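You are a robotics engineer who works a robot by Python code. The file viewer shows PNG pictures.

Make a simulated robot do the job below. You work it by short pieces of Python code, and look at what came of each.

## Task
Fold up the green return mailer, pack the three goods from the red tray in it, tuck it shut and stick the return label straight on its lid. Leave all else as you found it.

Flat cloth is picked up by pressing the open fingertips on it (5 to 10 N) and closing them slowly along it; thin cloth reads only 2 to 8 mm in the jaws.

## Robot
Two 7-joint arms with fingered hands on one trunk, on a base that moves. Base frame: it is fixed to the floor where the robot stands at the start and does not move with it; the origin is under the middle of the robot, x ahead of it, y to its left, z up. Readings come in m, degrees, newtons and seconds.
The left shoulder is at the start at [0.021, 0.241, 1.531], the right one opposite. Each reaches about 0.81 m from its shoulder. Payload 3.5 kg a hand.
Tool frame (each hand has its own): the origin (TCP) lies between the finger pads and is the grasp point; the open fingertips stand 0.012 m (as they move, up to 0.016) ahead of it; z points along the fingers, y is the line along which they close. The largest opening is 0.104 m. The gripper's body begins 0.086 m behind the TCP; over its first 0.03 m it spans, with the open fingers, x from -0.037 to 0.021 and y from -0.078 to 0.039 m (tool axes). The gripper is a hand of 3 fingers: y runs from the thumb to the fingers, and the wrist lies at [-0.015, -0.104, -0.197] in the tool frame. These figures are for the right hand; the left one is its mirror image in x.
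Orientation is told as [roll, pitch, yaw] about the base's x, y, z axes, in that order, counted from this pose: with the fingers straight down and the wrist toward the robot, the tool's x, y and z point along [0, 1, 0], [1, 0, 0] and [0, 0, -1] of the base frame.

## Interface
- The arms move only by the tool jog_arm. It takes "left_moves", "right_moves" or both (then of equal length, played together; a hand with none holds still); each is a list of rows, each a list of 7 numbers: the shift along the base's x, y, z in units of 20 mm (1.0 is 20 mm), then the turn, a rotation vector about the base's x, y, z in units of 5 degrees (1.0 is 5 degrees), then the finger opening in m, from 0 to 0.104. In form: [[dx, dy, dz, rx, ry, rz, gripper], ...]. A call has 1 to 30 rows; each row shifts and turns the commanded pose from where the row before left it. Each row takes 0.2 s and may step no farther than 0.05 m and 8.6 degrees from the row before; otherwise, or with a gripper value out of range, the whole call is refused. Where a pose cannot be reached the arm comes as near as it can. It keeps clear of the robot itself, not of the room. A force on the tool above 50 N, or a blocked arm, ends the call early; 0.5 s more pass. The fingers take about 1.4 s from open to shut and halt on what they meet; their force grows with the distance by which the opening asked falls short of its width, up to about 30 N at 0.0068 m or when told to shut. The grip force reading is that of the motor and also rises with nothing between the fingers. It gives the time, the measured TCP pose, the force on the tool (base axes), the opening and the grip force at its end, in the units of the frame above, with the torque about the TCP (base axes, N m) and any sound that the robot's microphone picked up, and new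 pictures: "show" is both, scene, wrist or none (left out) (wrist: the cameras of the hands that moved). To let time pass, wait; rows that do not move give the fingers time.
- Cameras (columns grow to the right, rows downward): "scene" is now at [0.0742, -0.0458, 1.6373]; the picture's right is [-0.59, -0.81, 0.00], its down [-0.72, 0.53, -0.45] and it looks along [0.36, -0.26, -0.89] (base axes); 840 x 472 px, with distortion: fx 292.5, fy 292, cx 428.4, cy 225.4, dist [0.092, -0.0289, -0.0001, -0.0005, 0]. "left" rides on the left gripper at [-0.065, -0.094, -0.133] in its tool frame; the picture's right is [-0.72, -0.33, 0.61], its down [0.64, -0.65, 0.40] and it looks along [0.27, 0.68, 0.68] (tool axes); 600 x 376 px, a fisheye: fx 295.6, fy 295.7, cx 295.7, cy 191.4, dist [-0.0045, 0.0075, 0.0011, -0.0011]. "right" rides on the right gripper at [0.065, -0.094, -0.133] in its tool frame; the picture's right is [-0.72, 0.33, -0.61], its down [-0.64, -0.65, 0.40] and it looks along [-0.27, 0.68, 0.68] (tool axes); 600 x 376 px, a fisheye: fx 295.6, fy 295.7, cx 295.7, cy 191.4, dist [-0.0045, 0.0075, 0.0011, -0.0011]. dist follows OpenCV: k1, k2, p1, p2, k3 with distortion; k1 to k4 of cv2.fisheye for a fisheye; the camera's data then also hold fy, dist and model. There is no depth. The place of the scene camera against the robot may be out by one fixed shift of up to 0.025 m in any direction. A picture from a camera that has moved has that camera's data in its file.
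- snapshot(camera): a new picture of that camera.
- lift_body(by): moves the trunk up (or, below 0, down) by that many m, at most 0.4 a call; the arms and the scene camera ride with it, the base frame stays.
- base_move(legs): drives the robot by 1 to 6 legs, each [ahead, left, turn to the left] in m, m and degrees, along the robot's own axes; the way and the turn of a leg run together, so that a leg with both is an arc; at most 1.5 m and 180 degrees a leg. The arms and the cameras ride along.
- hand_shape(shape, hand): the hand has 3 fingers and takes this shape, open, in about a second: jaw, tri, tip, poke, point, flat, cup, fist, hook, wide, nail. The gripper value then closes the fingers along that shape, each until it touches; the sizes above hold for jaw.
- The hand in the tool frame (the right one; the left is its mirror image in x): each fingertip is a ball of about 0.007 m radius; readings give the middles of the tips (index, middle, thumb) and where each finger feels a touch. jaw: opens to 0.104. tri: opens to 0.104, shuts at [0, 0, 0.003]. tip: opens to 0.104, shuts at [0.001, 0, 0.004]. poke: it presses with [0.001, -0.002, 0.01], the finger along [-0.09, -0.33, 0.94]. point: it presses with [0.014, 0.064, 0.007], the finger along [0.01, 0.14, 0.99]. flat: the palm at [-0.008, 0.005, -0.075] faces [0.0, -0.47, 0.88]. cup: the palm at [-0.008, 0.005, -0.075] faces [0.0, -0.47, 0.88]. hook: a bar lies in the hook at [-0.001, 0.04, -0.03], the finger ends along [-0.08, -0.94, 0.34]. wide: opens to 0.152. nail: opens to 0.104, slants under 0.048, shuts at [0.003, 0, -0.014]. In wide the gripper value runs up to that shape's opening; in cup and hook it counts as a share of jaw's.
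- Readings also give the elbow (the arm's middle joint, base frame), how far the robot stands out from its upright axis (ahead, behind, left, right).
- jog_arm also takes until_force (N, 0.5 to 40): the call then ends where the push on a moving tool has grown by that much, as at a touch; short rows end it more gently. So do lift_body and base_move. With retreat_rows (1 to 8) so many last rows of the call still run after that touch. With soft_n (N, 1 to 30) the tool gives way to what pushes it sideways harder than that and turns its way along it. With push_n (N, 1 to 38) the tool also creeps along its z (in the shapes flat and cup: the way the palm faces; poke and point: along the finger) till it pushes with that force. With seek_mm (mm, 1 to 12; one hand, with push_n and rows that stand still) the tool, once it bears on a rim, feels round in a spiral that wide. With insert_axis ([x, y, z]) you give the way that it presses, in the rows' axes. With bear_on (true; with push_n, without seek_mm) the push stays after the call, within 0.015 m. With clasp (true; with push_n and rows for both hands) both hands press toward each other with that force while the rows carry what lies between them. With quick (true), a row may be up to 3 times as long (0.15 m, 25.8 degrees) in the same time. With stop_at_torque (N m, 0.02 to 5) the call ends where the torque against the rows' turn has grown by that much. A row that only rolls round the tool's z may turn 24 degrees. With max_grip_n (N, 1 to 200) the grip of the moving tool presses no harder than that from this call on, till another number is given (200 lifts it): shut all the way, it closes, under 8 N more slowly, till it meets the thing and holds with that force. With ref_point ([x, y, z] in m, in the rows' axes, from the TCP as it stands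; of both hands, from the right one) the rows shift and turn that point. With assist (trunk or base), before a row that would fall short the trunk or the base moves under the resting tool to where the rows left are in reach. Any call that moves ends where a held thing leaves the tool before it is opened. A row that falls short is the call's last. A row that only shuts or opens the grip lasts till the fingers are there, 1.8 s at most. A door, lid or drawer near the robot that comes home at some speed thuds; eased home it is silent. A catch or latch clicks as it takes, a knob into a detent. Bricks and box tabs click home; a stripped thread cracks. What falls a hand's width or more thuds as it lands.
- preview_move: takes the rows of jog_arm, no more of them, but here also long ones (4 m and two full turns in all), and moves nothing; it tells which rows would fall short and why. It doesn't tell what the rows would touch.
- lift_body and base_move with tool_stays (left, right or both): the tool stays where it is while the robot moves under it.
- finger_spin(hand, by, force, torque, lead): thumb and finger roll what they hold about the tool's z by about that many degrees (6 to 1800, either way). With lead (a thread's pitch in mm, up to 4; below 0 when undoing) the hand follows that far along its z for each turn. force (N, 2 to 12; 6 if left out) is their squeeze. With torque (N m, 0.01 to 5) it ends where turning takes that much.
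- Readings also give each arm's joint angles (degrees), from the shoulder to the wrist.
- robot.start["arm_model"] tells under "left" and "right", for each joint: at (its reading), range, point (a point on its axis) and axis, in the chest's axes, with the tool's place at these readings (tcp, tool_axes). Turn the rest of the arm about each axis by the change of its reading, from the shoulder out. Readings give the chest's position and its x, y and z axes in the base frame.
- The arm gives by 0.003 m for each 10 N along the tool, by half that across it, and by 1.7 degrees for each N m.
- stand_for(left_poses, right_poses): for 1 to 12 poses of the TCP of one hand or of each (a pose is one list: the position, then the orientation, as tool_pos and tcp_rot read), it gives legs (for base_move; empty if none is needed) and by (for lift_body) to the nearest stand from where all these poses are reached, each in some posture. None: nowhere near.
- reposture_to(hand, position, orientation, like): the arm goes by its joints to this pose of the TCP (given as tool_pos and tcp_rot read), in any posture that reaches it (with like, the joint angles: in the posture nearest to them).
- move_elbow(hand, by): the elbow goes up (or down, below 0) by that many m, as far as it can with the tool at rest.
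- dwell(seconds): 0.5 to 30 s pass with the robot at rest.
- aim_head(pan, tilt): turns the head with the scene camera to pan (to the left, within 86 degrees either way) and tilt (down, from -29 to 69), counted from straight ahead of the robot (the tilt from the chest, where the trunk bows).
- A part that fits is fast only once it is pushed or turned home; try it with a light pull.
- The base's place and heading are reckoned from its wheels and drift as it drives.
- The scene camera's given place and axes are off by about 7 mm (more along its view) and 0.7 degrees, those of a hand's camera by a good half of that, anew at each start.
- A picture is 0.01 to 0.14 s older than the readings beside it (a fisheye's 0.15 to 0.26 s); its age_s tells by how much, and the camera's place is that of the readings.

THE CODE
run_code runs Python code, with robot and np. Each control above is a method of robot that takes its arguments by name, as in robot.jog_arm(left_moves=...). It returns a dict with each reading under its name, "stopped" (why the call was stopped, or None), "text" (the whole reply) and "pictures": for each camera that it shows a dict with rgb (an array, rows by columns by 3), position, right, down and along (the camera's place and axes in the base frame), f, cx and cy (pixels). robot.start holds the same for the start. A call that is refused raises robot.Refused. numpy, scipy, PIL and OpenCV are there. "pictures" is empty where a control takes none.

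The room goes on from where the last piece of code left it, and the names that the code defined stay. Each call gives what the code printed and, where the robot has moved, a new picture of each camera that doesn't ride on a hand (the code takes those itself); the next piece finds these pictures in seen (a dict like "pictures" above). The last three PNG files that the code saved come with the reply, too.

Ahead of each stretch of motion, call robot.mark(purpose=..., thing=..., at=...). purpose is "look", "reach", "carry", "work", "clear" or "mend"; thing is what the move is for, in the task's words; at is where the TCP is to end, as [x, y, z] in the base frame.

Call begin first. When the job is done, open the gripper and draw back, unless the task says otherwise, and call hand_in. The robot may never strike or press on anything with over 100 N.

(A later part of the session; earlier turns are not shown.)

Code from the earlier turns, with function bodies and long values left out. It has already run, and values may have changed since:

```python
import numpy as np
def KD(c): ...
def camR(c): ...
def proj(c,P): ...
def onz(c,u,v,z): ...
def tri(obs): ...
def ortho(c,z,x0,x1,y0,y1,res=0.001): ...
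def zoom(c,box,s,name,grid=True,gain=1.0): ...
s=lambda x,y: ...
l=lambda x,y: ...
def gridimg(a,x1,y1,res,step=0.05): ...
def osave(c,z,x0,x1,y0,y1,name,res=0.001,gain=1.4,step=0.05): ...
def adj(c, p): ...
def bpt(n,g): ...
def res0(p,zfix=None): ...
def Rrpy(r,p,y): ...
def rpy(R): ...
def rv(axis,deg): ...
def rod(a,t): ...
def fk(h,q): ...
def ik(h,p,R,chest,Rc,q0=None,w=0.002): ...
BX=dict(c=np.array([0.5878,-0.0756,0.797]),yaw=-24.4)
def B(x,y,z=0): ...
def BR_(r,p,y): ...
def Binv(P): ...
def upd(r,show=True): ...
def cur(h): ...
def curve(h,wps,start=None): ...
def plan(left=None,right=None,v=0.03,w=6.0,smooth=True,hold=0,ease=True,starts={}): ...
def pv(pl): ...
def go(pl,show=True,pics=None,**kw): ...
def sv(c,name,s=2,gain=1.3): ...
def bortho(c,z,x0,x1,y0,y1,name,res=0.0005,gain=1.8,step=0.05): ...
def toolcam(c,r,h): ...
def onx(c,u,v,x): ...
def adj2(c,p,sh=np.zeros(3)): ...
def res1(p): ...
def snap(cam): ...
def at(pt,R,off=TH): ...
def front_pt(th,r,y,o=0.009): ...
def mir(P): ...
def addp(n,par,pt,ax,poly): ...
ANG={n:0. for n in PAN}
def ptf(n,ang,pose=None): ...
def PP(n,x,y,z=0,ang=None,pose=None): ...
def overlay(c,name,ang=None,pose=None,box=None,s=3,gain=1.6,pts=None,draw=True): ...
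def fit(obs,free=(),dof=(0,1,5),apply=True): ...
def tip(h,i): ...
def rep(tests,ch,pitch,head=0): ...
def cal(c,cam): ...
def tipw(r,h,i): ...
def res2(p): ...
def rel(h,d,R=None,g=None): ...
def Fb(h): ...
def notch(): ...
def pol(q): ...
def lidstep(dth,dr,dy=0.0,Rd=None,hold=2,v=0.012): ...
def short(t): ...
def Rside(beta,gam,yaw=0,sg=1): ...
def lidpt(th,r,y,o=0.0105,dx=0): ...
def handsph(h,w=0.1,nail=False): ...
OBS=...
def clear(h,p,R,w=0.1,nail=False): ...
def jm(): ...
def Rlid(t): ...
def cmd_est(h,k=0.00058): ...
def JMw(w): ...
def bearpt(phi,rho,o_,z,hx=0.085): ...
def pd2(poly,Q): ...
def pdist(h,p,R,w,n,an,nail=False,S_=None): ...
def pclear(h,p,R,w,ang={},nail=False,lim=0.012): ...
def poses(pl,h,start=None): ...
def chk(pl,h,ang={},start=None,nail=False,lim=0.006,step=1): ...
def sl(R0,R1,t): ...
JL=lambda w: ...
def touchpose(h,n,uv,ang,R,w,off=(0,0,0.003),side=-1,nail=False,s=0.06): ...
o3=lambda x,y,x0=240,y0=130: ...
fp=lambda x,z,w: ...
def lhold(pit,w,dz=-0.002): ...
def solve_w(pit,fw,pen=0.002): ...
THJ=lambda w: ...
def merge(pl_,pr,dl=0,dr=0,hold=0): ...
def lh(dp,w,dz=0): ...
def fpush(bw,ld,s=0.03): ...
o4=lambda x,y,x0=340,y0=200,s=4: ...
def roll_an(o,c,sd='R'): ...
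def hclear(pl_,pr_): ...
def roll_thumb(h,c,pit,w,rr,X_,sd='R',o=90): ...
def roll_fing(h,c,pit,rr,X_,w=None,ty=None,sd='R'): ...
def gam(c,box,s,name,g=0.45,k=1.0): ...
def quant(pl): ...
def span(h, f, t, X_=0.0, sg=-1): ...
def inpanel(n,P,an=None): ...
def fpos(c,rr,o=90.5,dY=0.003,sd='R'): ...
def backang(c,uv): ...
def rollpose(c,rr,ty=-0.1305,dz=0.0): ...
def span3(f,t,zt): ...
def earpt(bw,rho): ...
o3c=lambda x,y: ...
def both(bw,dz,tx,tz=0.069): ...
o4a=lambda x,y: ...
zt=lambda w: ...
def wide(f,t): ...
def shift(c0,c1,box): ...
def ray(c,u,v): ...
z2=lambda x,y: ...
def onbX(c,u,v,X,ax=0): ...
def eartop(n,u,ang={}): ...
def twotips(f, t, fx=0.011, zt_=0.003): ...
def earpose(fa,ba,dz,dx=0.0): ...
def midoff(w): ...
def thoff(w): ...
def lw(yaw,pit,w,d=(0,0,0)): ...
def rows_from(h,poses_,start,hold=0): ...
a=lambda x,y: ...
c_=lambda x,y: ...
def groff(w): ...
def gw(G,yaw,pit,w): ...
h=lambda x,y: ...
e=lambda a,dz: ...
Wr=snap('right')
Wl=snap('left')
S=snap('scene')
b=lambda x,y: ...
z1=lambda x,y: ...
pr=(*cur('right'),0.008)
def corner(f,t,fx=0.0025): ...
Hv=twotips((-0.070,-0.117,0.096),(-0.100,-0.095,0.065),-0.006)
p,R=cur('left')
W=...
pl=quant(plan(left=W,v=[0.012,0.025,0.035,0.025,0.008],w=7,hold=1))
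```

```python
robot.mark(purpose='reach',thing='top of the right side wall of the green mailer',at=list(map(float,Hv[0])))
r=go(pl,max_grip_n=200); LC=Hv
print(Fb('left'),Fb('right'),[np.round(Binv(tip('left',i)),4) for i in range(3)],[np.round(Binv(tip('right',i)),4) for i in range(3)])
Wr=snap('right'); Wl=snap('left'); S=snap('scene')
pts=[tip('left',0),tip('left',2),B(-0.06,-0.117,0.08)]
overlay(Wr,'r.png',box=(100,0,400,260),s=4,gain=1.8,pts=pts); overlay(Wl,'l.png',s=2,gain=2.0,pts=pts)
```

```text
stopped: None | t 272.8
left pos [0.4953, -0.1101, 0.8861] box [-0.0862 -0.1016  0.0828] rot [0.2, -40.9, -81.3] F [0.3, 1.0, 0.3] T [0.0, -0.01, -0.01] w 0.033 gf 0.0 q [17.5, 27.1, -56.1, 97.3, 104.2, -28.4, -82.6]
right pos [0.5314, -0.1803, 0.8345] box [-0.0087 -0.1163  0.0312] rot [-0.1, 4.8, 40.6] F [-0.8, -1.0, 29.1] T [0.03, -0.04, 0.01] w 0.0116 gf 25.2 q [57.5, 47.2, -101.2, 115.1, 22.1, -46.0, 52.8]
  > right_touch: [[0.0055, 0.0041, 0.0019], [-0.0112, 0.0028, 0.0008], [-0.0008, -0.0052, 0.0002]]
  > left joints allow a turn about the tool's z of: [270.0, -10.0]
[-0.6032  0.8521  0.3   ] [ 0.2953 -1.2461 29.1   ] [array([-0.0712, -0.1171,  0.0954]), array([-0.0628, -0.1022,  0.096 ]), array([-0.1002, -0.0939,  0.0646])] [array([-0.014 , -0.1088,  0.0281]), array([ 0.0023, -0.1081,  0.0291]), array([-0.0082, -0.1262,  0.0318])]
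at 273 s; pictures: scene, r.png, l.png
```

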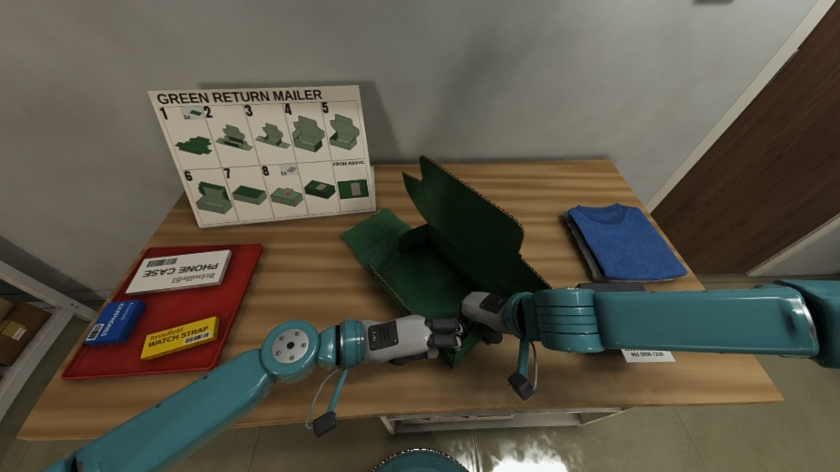

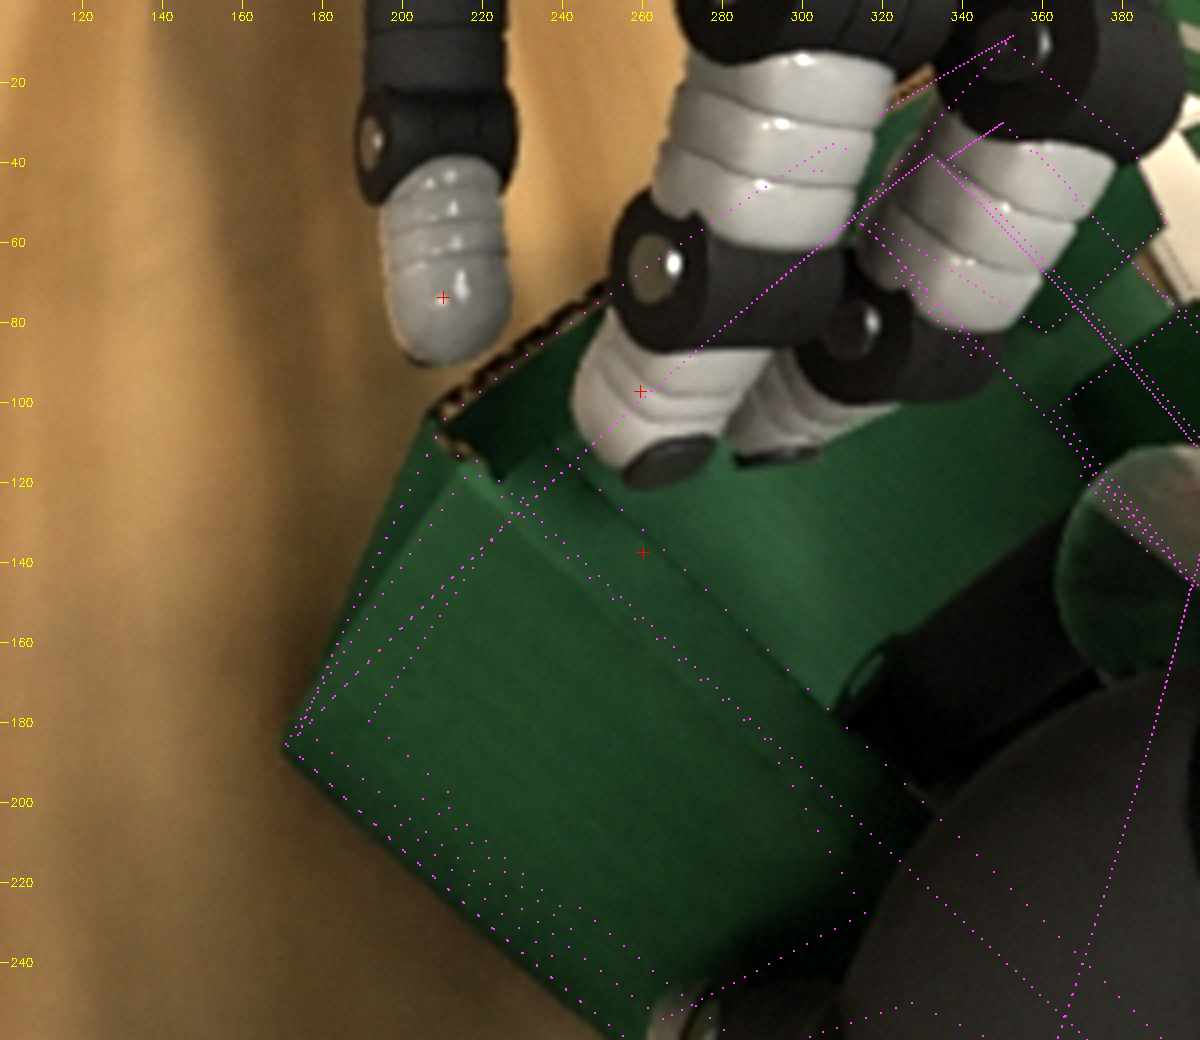

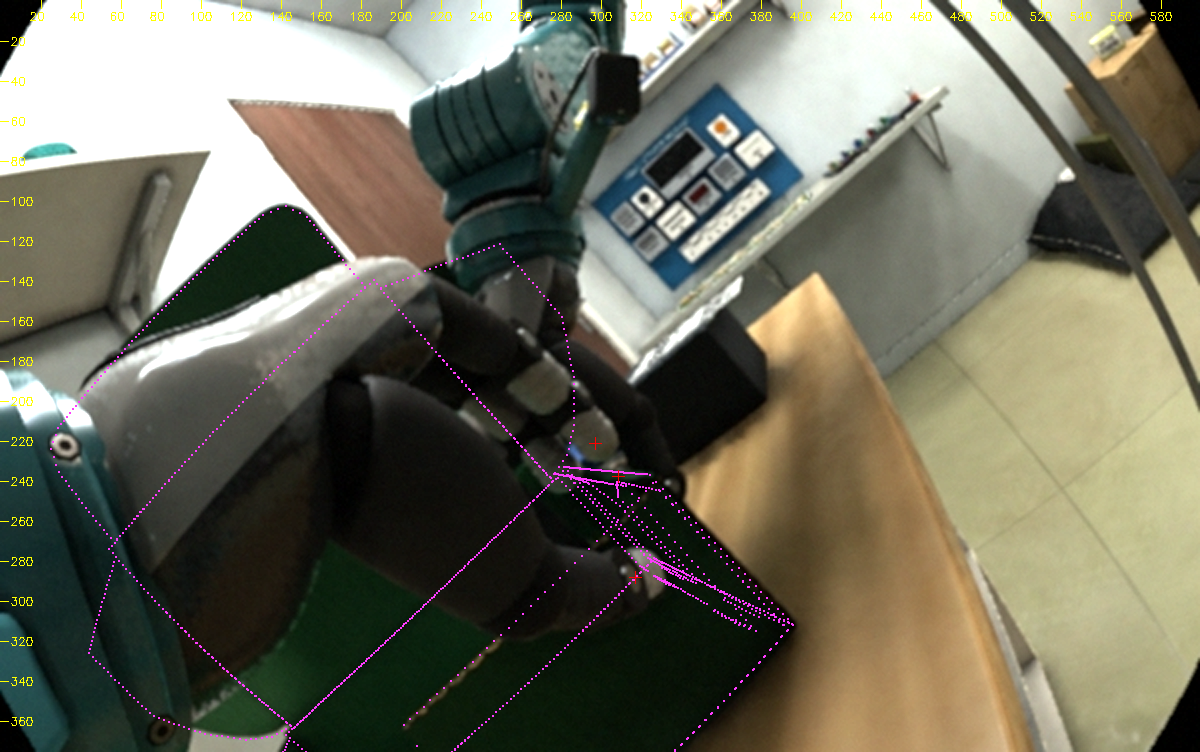

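```python
gam(Wl,(280,205,360,285),12,'l1.png',0.45,2.2)
Xb=B(1,0,0)-B(0,0,0); Yb=B(0,1,0)-B(0,0,0)
W=[(LC[0]+0.006*Xb-[0,0,0.001],LC[1],LC[2]),(LC[0]+0.011*Xb-[0,0,0.002],LC[1],LC[2]),(LC[0]+0.015*Xb-[0,0,0.002],LC[1],LC[2]),(LC[0]+0.018*Xb-[0,0,0.002],LC[1],LC[2])]
robot.mark(purpose='work',thing='front wall of the green mailer',at=list(map(float,W[-1][0])))
r=go(rows_from('left',W,LC,hold=2)); LC=W[-1]
print(Fb('left'),Fb('right'),[np.round(Binv(tip('left',i)),4) for i in range(3)],[np.round(Binv(tip('right',i)),4) for i in range(3)])
Wr=snap('right'); Wl=snap('left'); S=snap('scene')
pts=[tip('left',0),tip('left',2),B(-0.06,-0.117,0.08)]
overlay(Wr,'r.png',box=(100,0,400,260),s=4,gain=1.8,pts=pts,draw=False); gam(Wl,(280,205,360,285),12,'l2.png',0.45,2.2)
```

```text
stopped: None | t 274.5
left pos [0.5052, -0.124, 0.8842] box [-0.0691 -0.1023  0.0809] rot [-0.1, -40.5, -81.1] F [-5.3, 6.8, 2.2] T [0.17, 0.13, 0.04] w 0.0344 gf 0.1 q [19.6, 24.4, -57.0, 94.4, 102.9, -28.5, -81.0]
right pos [0.5313, -0.1803, 0.8344] box [-0.0087 -0.1164  0.0311] rot [-0.2, 4.8, 40.6] F [0.4, -1.2, 28.1] T [0.03, -0.03, 0.01] w 0.0115 gf 25.7 q [57.5, 47.2, -101.2, 115.0, 22.0, -46.0, 52.8]
  > left_mean force: [-3.36, 5.32, 1.85]
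  > left_touch: [-, -, [0.0033, -0.0255, 0.0101]]
  > right_mean force: [0.54, -1.49, 28.29]
  > right_touch: [[0.0051, 0.0041, 0.0014], [-0.0115, 0.0034, 0.0006], [-0.0001, -0.0047, 0.0015]]
  > left joints allow a turn about the tool's z of: [270.0, -10.0]
[-6.2608  0.6284  1.85  ] [ 1.5065 -0.492  28.29  ] [array([-0.054 , -0.1178,  0.0934]), array([-0.0457, -0.1029,  0.0939]), array([-0.0856, -0.0946,  0.0604])] [array([-0.0141, -0.1089,  0.028 ]), array([ 0.0033, -0.1077,  0.0301]), array([-0.0083, -0.1263,  0.0317])]
at 274 s; pictures: scene, l1.png, r.png, l2.png
```

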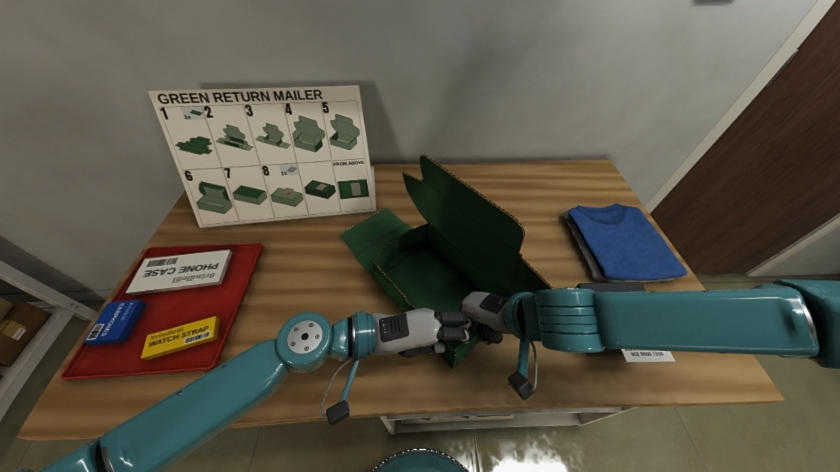

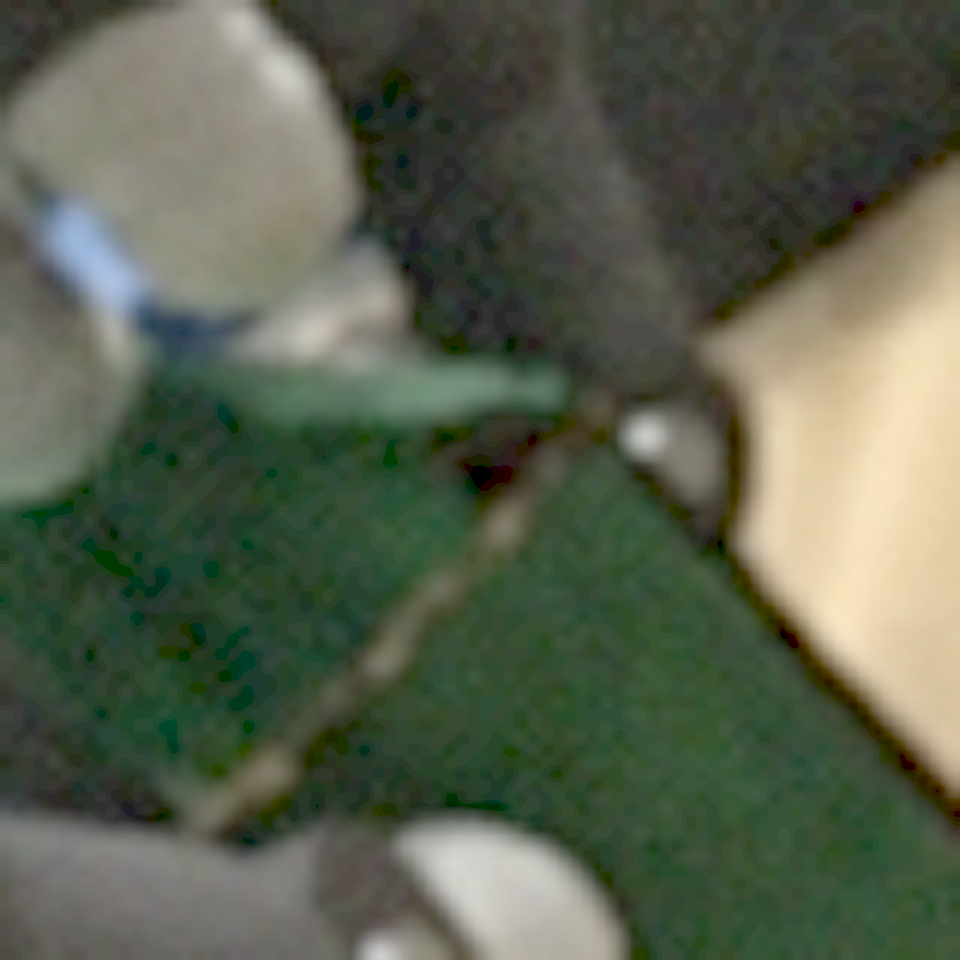

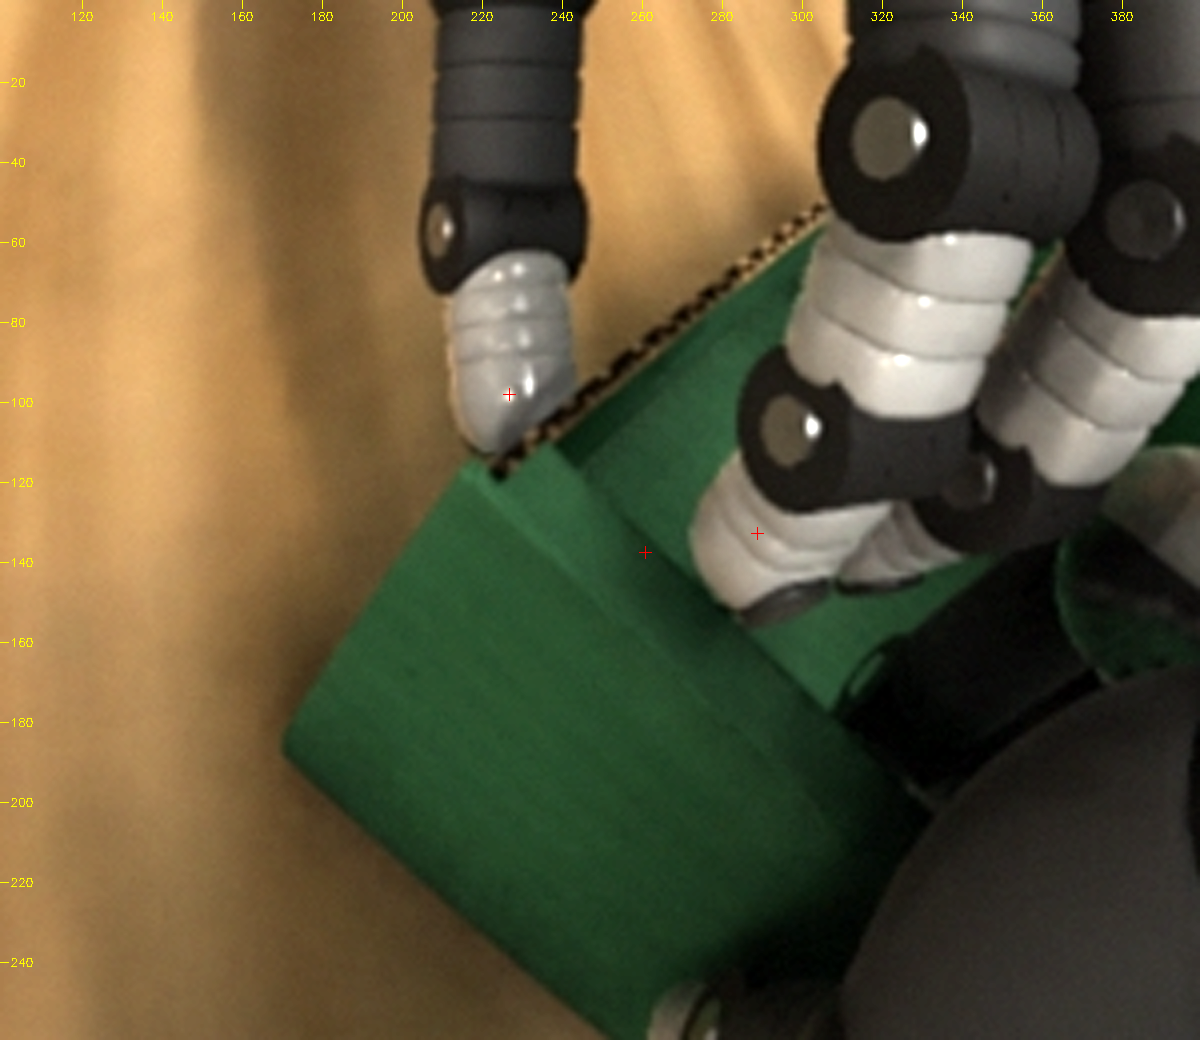

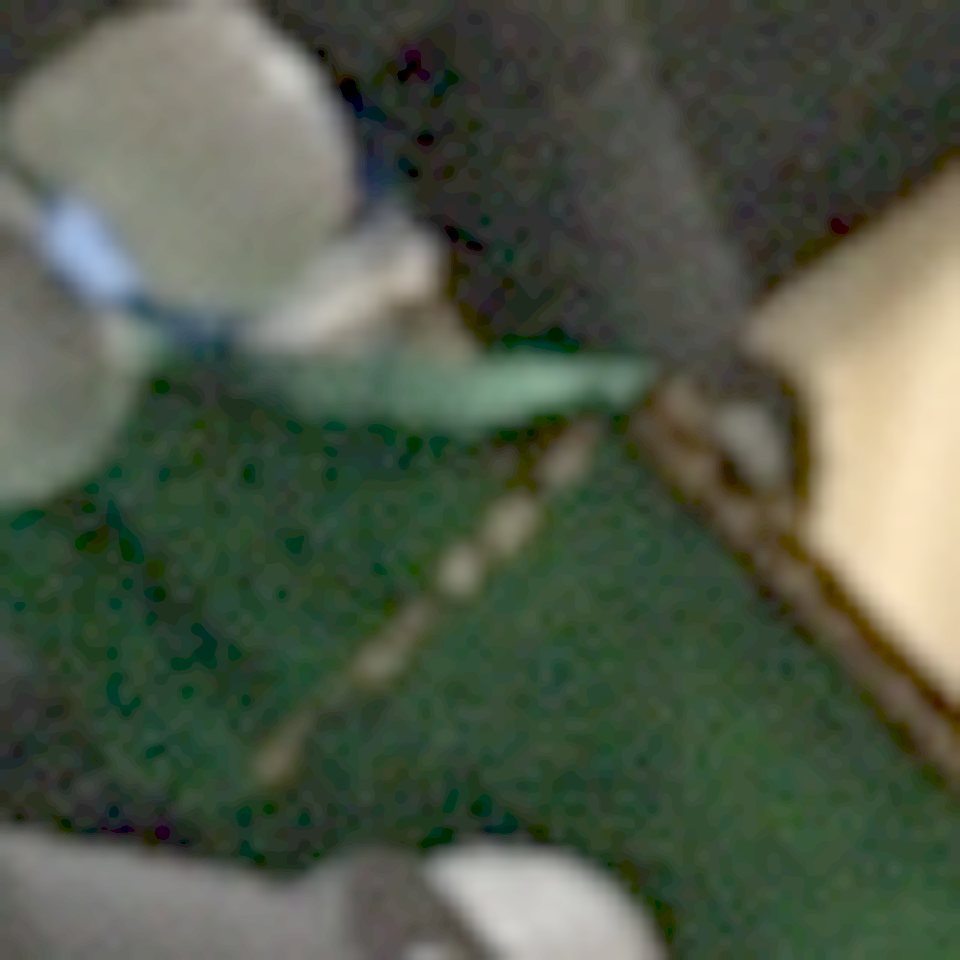

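```python
P0=LC[0]-0.007*Xb+0.0005*Yb
W=[(P0-[0,0,0.002],LC[1],LC[2]),(P0-[0,0,0.007],LC[1],LC[2]),(P0-[0,0,0.012],LC[1],LC[2]),(P0-[0,0,0.017],LC[1],LC[2]),(P0-[0,0,0.021],LC[1],LC[2])]
robot.mark(purpose='work',thing='top of the right side wall of the green mailer',at=list(map(float,P0-[0,0,0.008])))
r=go(rows_from('left',W,LC,hold=2)); LC=W[-1]
print(Fb('left'),Fb('right'),[np.round(Binv(tip('left',i)),4) for i in range(3)],[np.round(Binv(tip('right',i)),4) for i in range(3)])
Wr=snap('right'); Wl=snap('left'); S=snap('scene')
pts=[tip('left',0),tip('left',2),B(-0.06,-0.117,0.08)]
overlay(Wr,'r.png',box=(100,0,400,260),s=4,gain=1.8,pts=pts,draw=False); gam(Wl,(280,190,360,270),12,'l2.png',0.45,2.2)
```

```text
stopped: None | t 276.4
left pos [0.503, -0.1194, 0.8702] box [-0.0741 -0.1012  0.0669] rot [0.1, -41.8, -81.5] F [-2.7, 3.9, 10.1] T [-0.23, -0.02, -0.06] w 0.0339 gf 4.3 q [16.5, 22.7, -53.6, 90.9, 107.3, -31.8, -89.3]
right pos [0.5313, -0.1804, 0.8342] box [-0.0086 -0.1165  0.0309] rot [-0.2, 4.8, 40.6] F [0.7, -2.4, 28.9] T [0.02, -0.04, 0.02] w 0.0115 gf 25.5 q [57.5, 47.2, -101.2, 114.9, 22.0, -46.0, 52.8]
  > left_mean force: [-3.41, 3.47, 10.78]
  > left_touch: [[-0.0054, 0.0252, 0.0069], -, [0.0039, -0.0194, 0.0092]]
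  > right_mean force: [0.97, -1.4, 27.94]
  > right_touch: [[0.0052, 0.0035, 0.0024], [-0.011, 0.0039, 0.0013], [0.0005, -0.0045, 0.0018]]
  > left joints allow a turn about the tool's z of: [270.0, -20.0]
[-4.8339 -0.5502 10.78  ] [ 1.7004 -0.0978 27.94  ] [array([-0.0575, -0.1184,  0.0828]), array([-0.0519, -0.1008,  0.0784]), array([-0.0869, -0.0939,  0.0497])] [array([-0.014 , -0.109 ,  0.0278]), array([ 0.0034, -0.1078,  0.0299]), array([-0.0082, -0.1264,  0.0315])]
at 276 s; pictures: scene, r.png, l2.png
```

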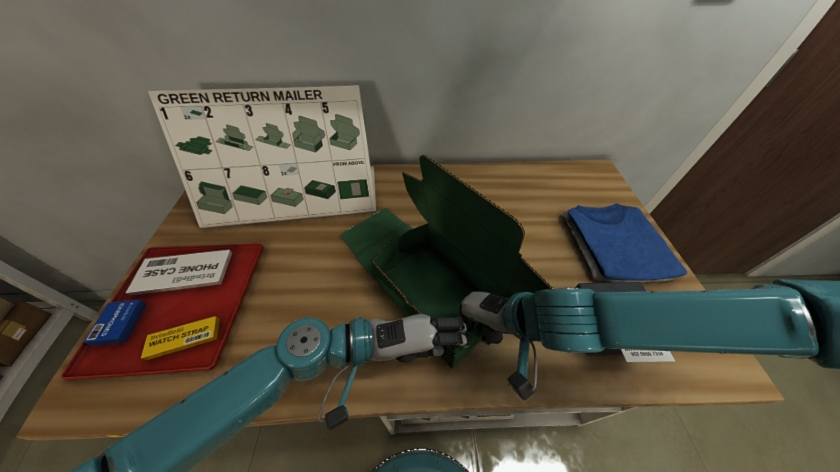

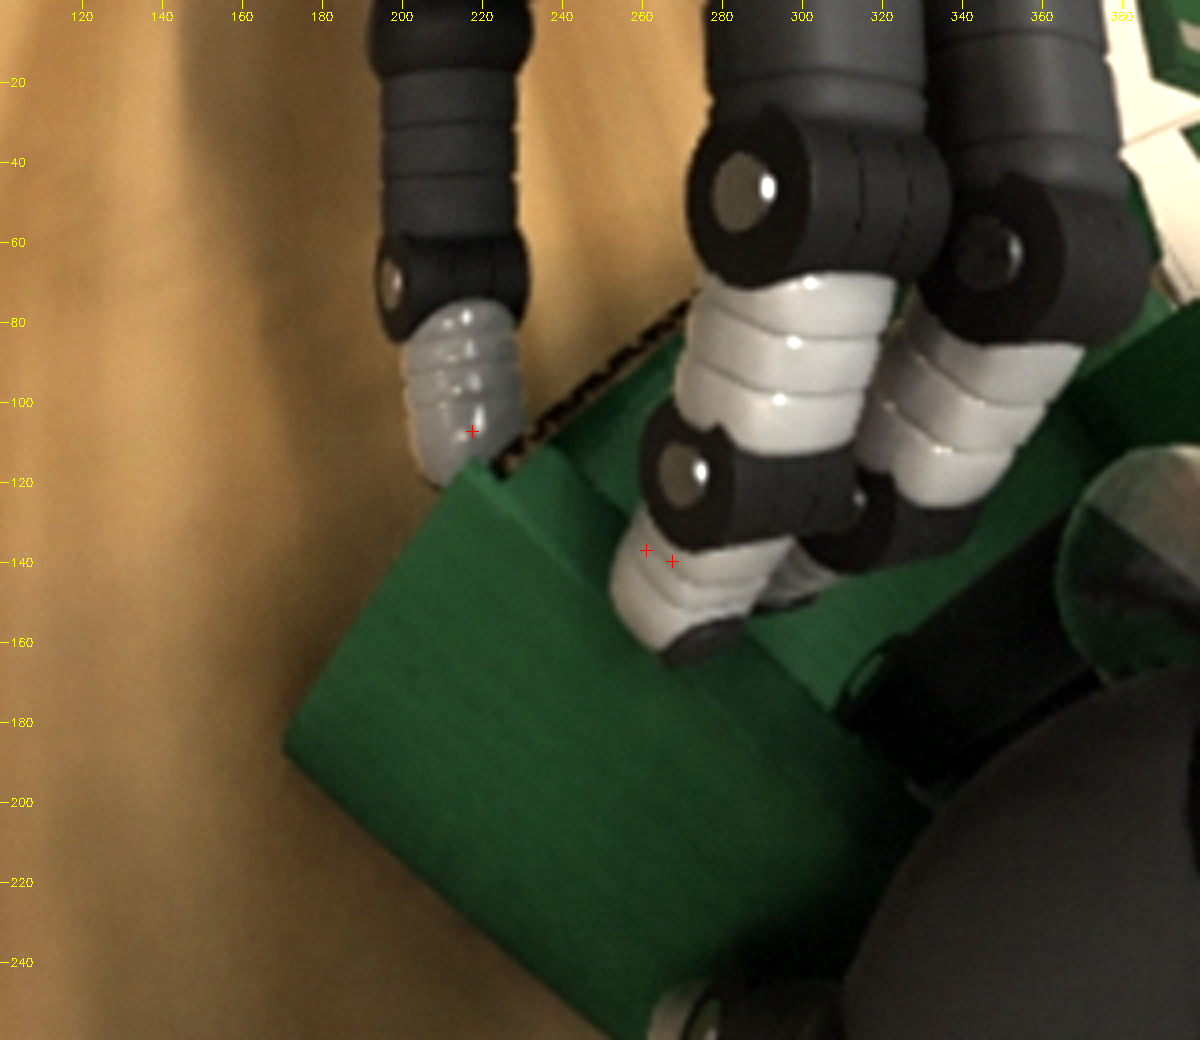

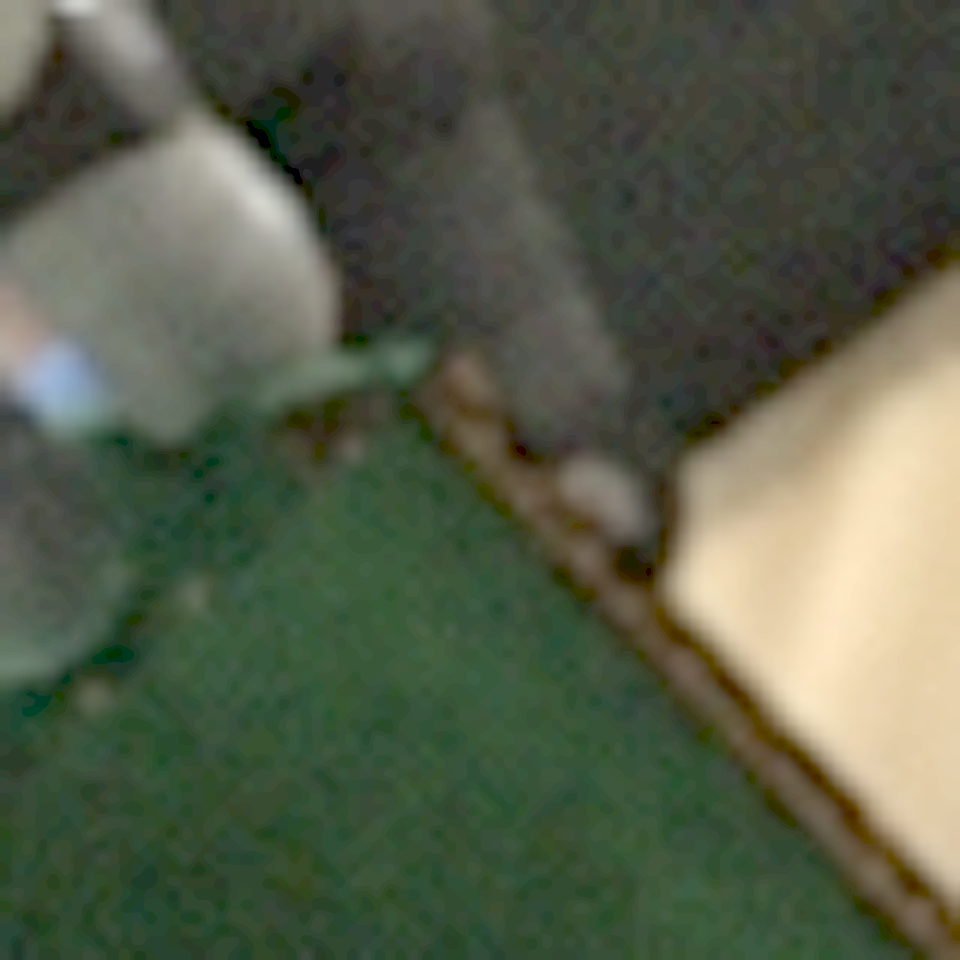

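```python
q=lambda x,y:(x/12+280-.5,y/12+190-.5)
print(Binv(Wl['position']))
for nm,uv,X in [('outer top out',q(440,345),-0.079),('outer top in',q(405,385),-0.079),('strip root',q(365,350),-0.075),('strip tip',q(262,412),-0.075)]:
    print(nm,np.round(onbX(Wl,*uv,X),4))
print('tri tip',[np.round(Binv(tri([(Wl,*q(262,412)),(Wr,543/4+100-.5,447/4-.5)])[0]),4)],'root',[np.round(Binv(tri([(Wl,*q(365,352)),(Wr,503/4+100-.5,484/4-.5)])[0]),4)],'outer',[np.round(Binv(tri([(Wl,*q(440,345)),(Wr,462/4+100-.5,474/4-.5)])[0]),4)])
gam(Wr,(195,95,265,155),15,'r1.png',0.6,1.5)
gam(Wr,(380,255,460,335),12,'r2.png',0.6,1.8)
```

```text
[-0.2443 -0.0818  0.1033]
outer top out [-0.079  -0.1218  0.0755]
outer top in [-0.079  -0.1191  0.0753]
strip root [-0.075  -0.1198  0.0773]
strip tip [-0.075  -0.1139  0.0787]
tri tip [array([-0.0753, -0.1142,  0.0784])] root [array([-0.0754, -0.1202,  0.0768])] outer [array([-0.0793, -0.122 ,  0.0753])]
at 276 s; pictures: r1.png, r2.png
```

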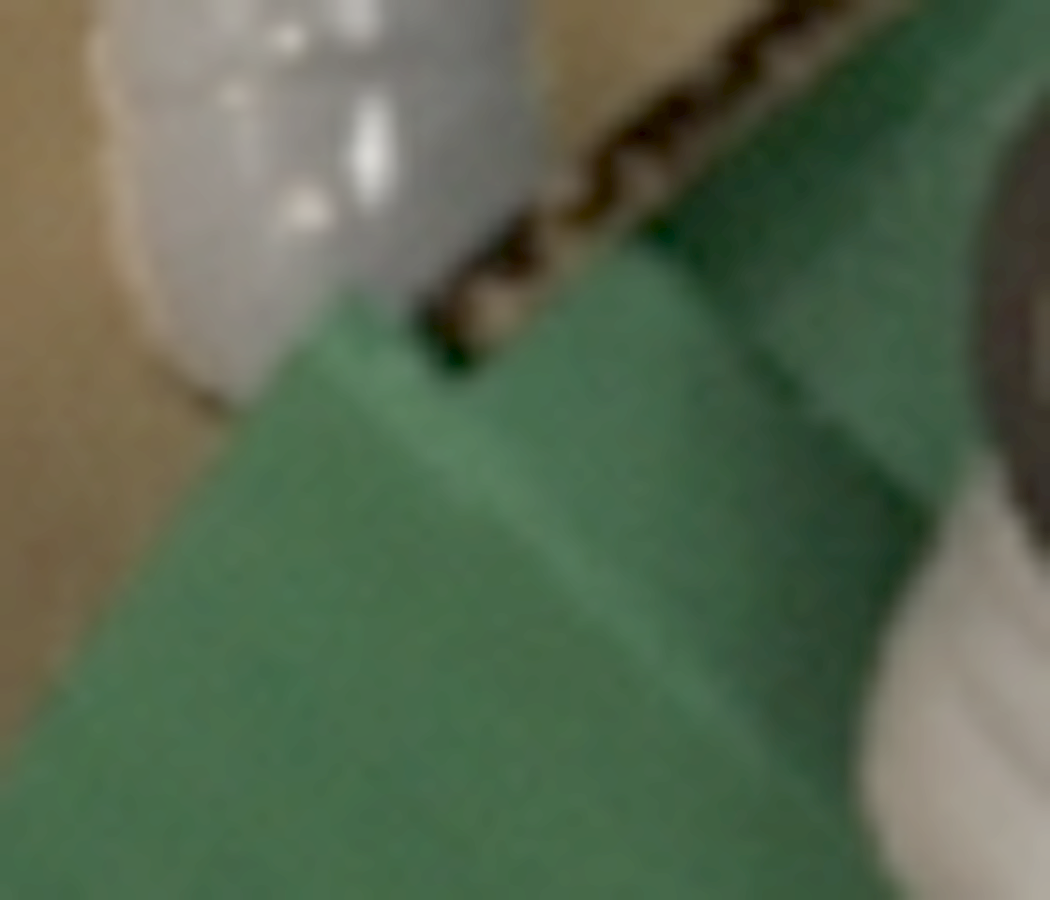

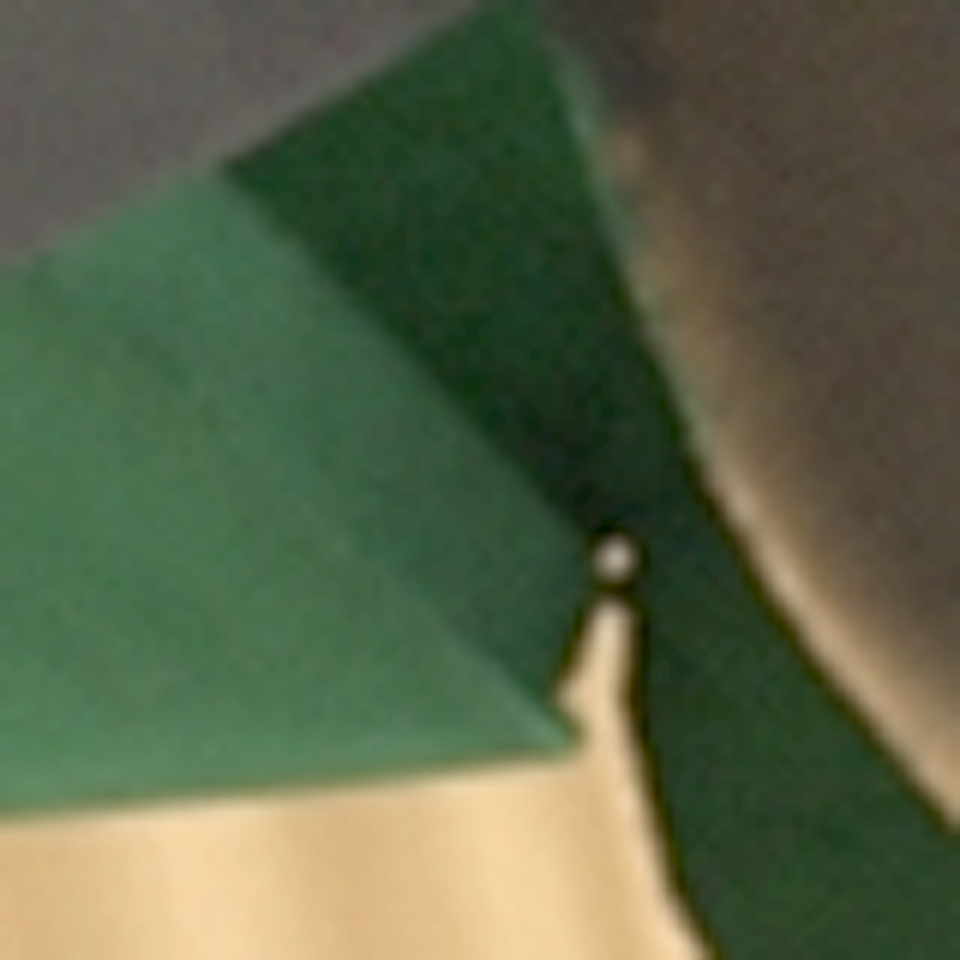

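```python
P0=LC[0]-0.003*Xb+0.001*Yb
W=[(P0-[0,0,d],LC[1],LC[2]) for d in (0.004,0.008,0.012,0.016)]
r=go(rows_from('left',W,LC,hold=2)); LC=W[-1]
print(Fb('left'),Fb('right'),[np.round(Binv(tip('left',i)),4) for i in range(3)],[np.round(Binv(tip('right',i)),4) for i in range(3)])
Wr=snap('right'); Wl=snap('left'); S=snap('scene')
gam(Wr,(195,95,315,195),10,'r1.png',0.6,1.5); gam(Wl,(280,170,360,250),12,'l2.png',0.45,2.2)
```

```text
stopped: stopped in row 4 (left hand): the held thing left the tool; the commanded pose is now the measured one | t 277.5
left pos [0.5025, -0.1203, 0.8685] box [-0.0737 -0.1022  0.0652] rot [0.2, -42.7, -81.7] F [-1.0, -4.8, 6.5] T [-0.08, 0.0, 0.0] w 0.0361 gf 0.0 q [15.3, 22.1, -52.0, 90.1, 108.7, -33.3, -91.9]
right pos [0.5313, -0.1788, 0.8358] box [-0.0099 -0.1155  0.0325] rot [-0.2, 4.5, 40.6] F [1.1, 0.6, 4.3] T [0.04, -0.04, -0.03] w 0.0101 gf 25.0 q [57.4, 47.3, -100.9, 115.4, 21.8, -46.3, 52.9]
  > left_touch: [[-0.0051, 0.0254, 0.0067], -, [0.004, -0.0209, 0.0074]]
  > right_touch: [[0.0048, 0.0042, 0.0032], [-0.0102, 0.0044, 0.0023], [0.0001, -0.0051, 0.0014]]
  > left joints allow a turn about the tool's z of: [270.0, -20.0]
  > stopped in row 4 (left hand): the held thing left the tool; the commanded pose is now the measured one
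[ 3.1663 -3.7436  6.5   ] [0.2046 1.2362 4.3   ] [array([-0.055 , -0.1205,  0.0812]), array([-0.0505, -0.1031,  0.0781]), array([-0.0887, -0.0937,  0.0455])] [array([-0.0153, -0.1066,  0.03  ]), array([ 0.002 , -0.106 ,  0.0298]), array([-0.0095, -0.1254,  0.0331])]
at 277 s; pictures: scene, r1.png, l2.png
```

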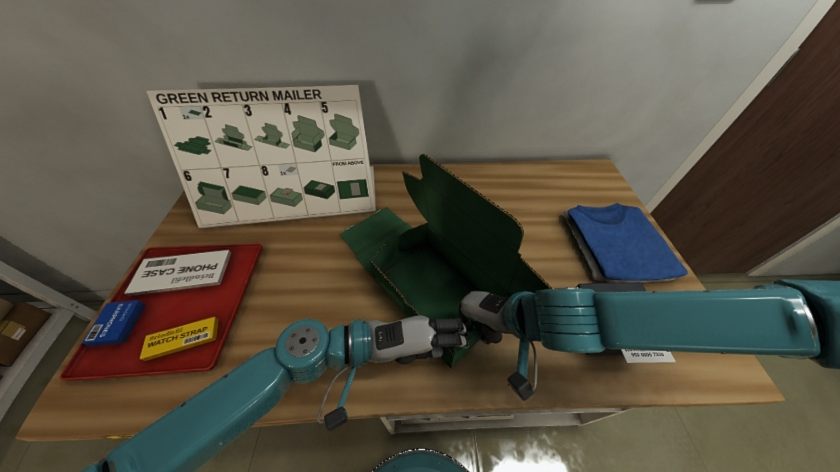

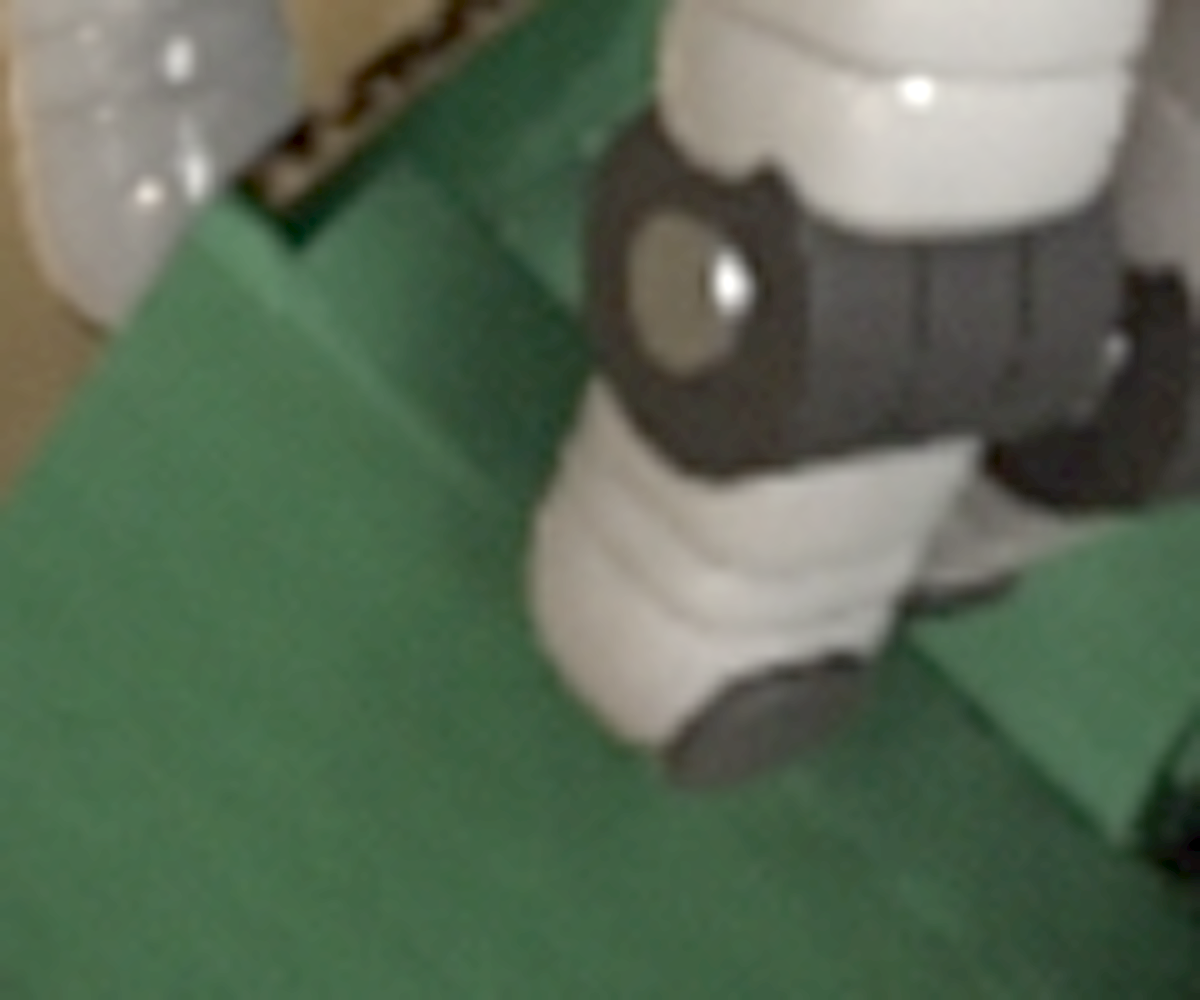

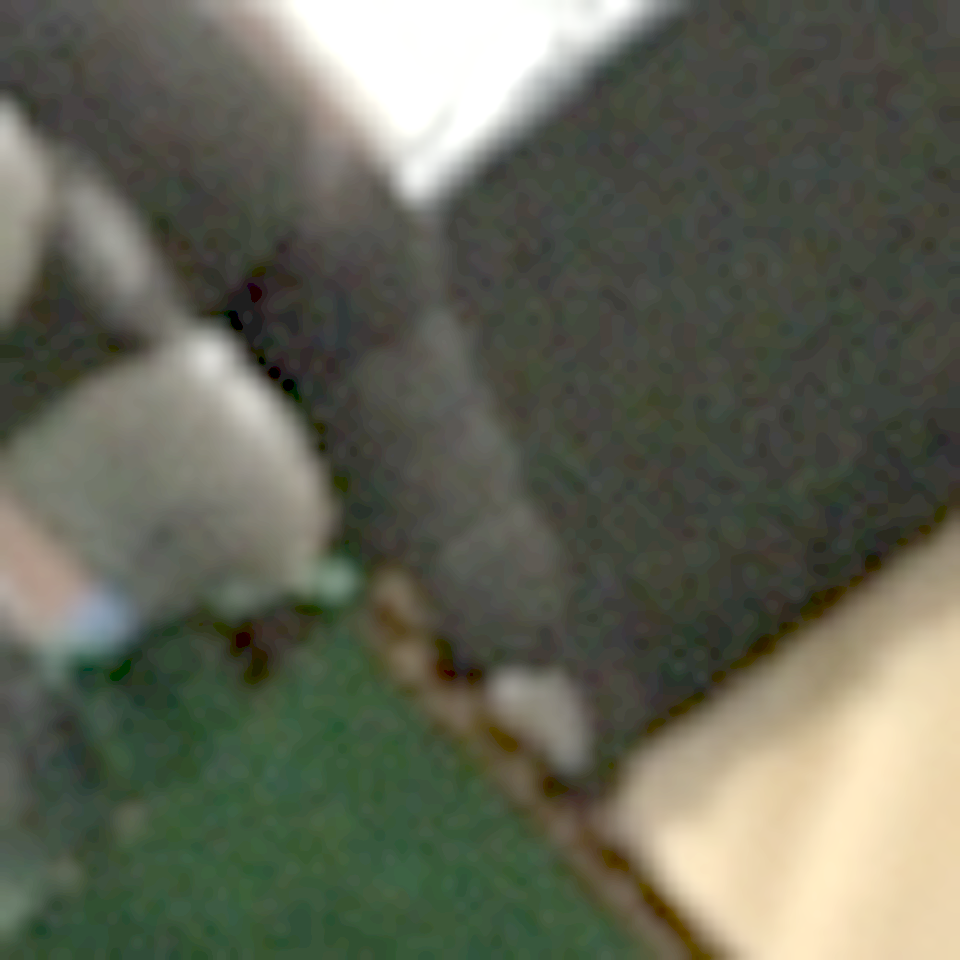

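```python
r=go({'right_moves':[[0]*6+[0.0]]*2},max_grip_n=7,show=False); print(r['right_gripper_force'],r['right_gripper_width'],r['stopped'])
p,R=cur('left'); R1=LC[1]; w=LC[2]; ixo=np.array([-0.006,w/2+0.007,0.003])
ix=lambda X,Y,z:(at(B(X,Y,z),R1,ixo),R1,w)
print(Binv(p+R@ixo))
W=[ix(-0.060,-0.118,0.086),ix(-0.064,-0.1155,0.088),ix(-0.064,-0.115,0.083),ix(-0.0645,-0.1145,0.077),ix(-0.065,-0.1138,0.071),ix(-0.0655,-0.1131,0.065),ix(-0.066,-0.1124,0.060)]
r=go(rows_from('left',W,(p,R),hold=2)); LC=W[-1]
print(Fb('left'),Fb('right'),[np.round(Binv(tip('left',i)),4) for i in range(3)],[np.round(Binv(tip('right',i)),4) for i in range(3)])
Wr=snap('right'); Wl=snap('left'); S=snap('scene')
gam(Wr,(195,95,315,195),10,'r1.png',0.6,1.5); gam(Wl,(280,170,360,250),12,'l2.png',0.45,2.2)
```

```text
7.6 0.0113 None
[-0.0584 -0.1188  0.0805]
stopped: None | t 280.7
left pos [0.5022, -0.1125, 0.8533] box [-0.0801 -0.0976  0.05  ] rot [0.1, -41.6, -81.3] F [-5.1, -3.6, 16.3] T [-0.3, -0.16, 0.06] w 0.036 gf 0.1 q [14.1, 21.9, -50.8, 87.9, 109.2, -34.5, -94.3]
right pos [0.5332, -0.179, 0.8369] box [-0.0086 -0.1141  0.0336] rot [-0.2, 4.5, 40.6] F [1.0, 2.1, 5.3] T [0.0, 0.0, -0.04] w 0.0108 gf 7.0 q [57.3, 47.1, -100.8, 115.2, 21.8, -46.1, 52.9]
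  > left_mean force: [-4.28, -3.57, 15.77]
  > left_touch: [[-0.0041, 0.0264, -0.0003], [0.0079, 0.0319, 0.0028], -]
  > right_mean force: [1.21, 2.31, 4.45]
  > right_touch: [[0.0065, 0.0078, 0.0032], [-0.0097, 0.0042, 0.0038], [-0.0005, -0.0046, 0.0028]]
  > left joints allow a turn about the tool's z of: [270.0, -30.0]
[ 0.1775 -5.5706 15.77  ] [-1.0751  2.3758  4.45  ] [array([-0.0636, -0.1143,  0.065 ]), array([-0.0566, -0.0966,  0.0635]), array([-0.0947, -0.0892,  0.0309])] [array([-0.0143, -0.1028,  0.0297]), array([ 0.0011, -0.1032,  0.0309]), array([-0.0091, -0.1244,  0.033 ])]
at 281 s; pictures: scene, r1.png, l2.png
```

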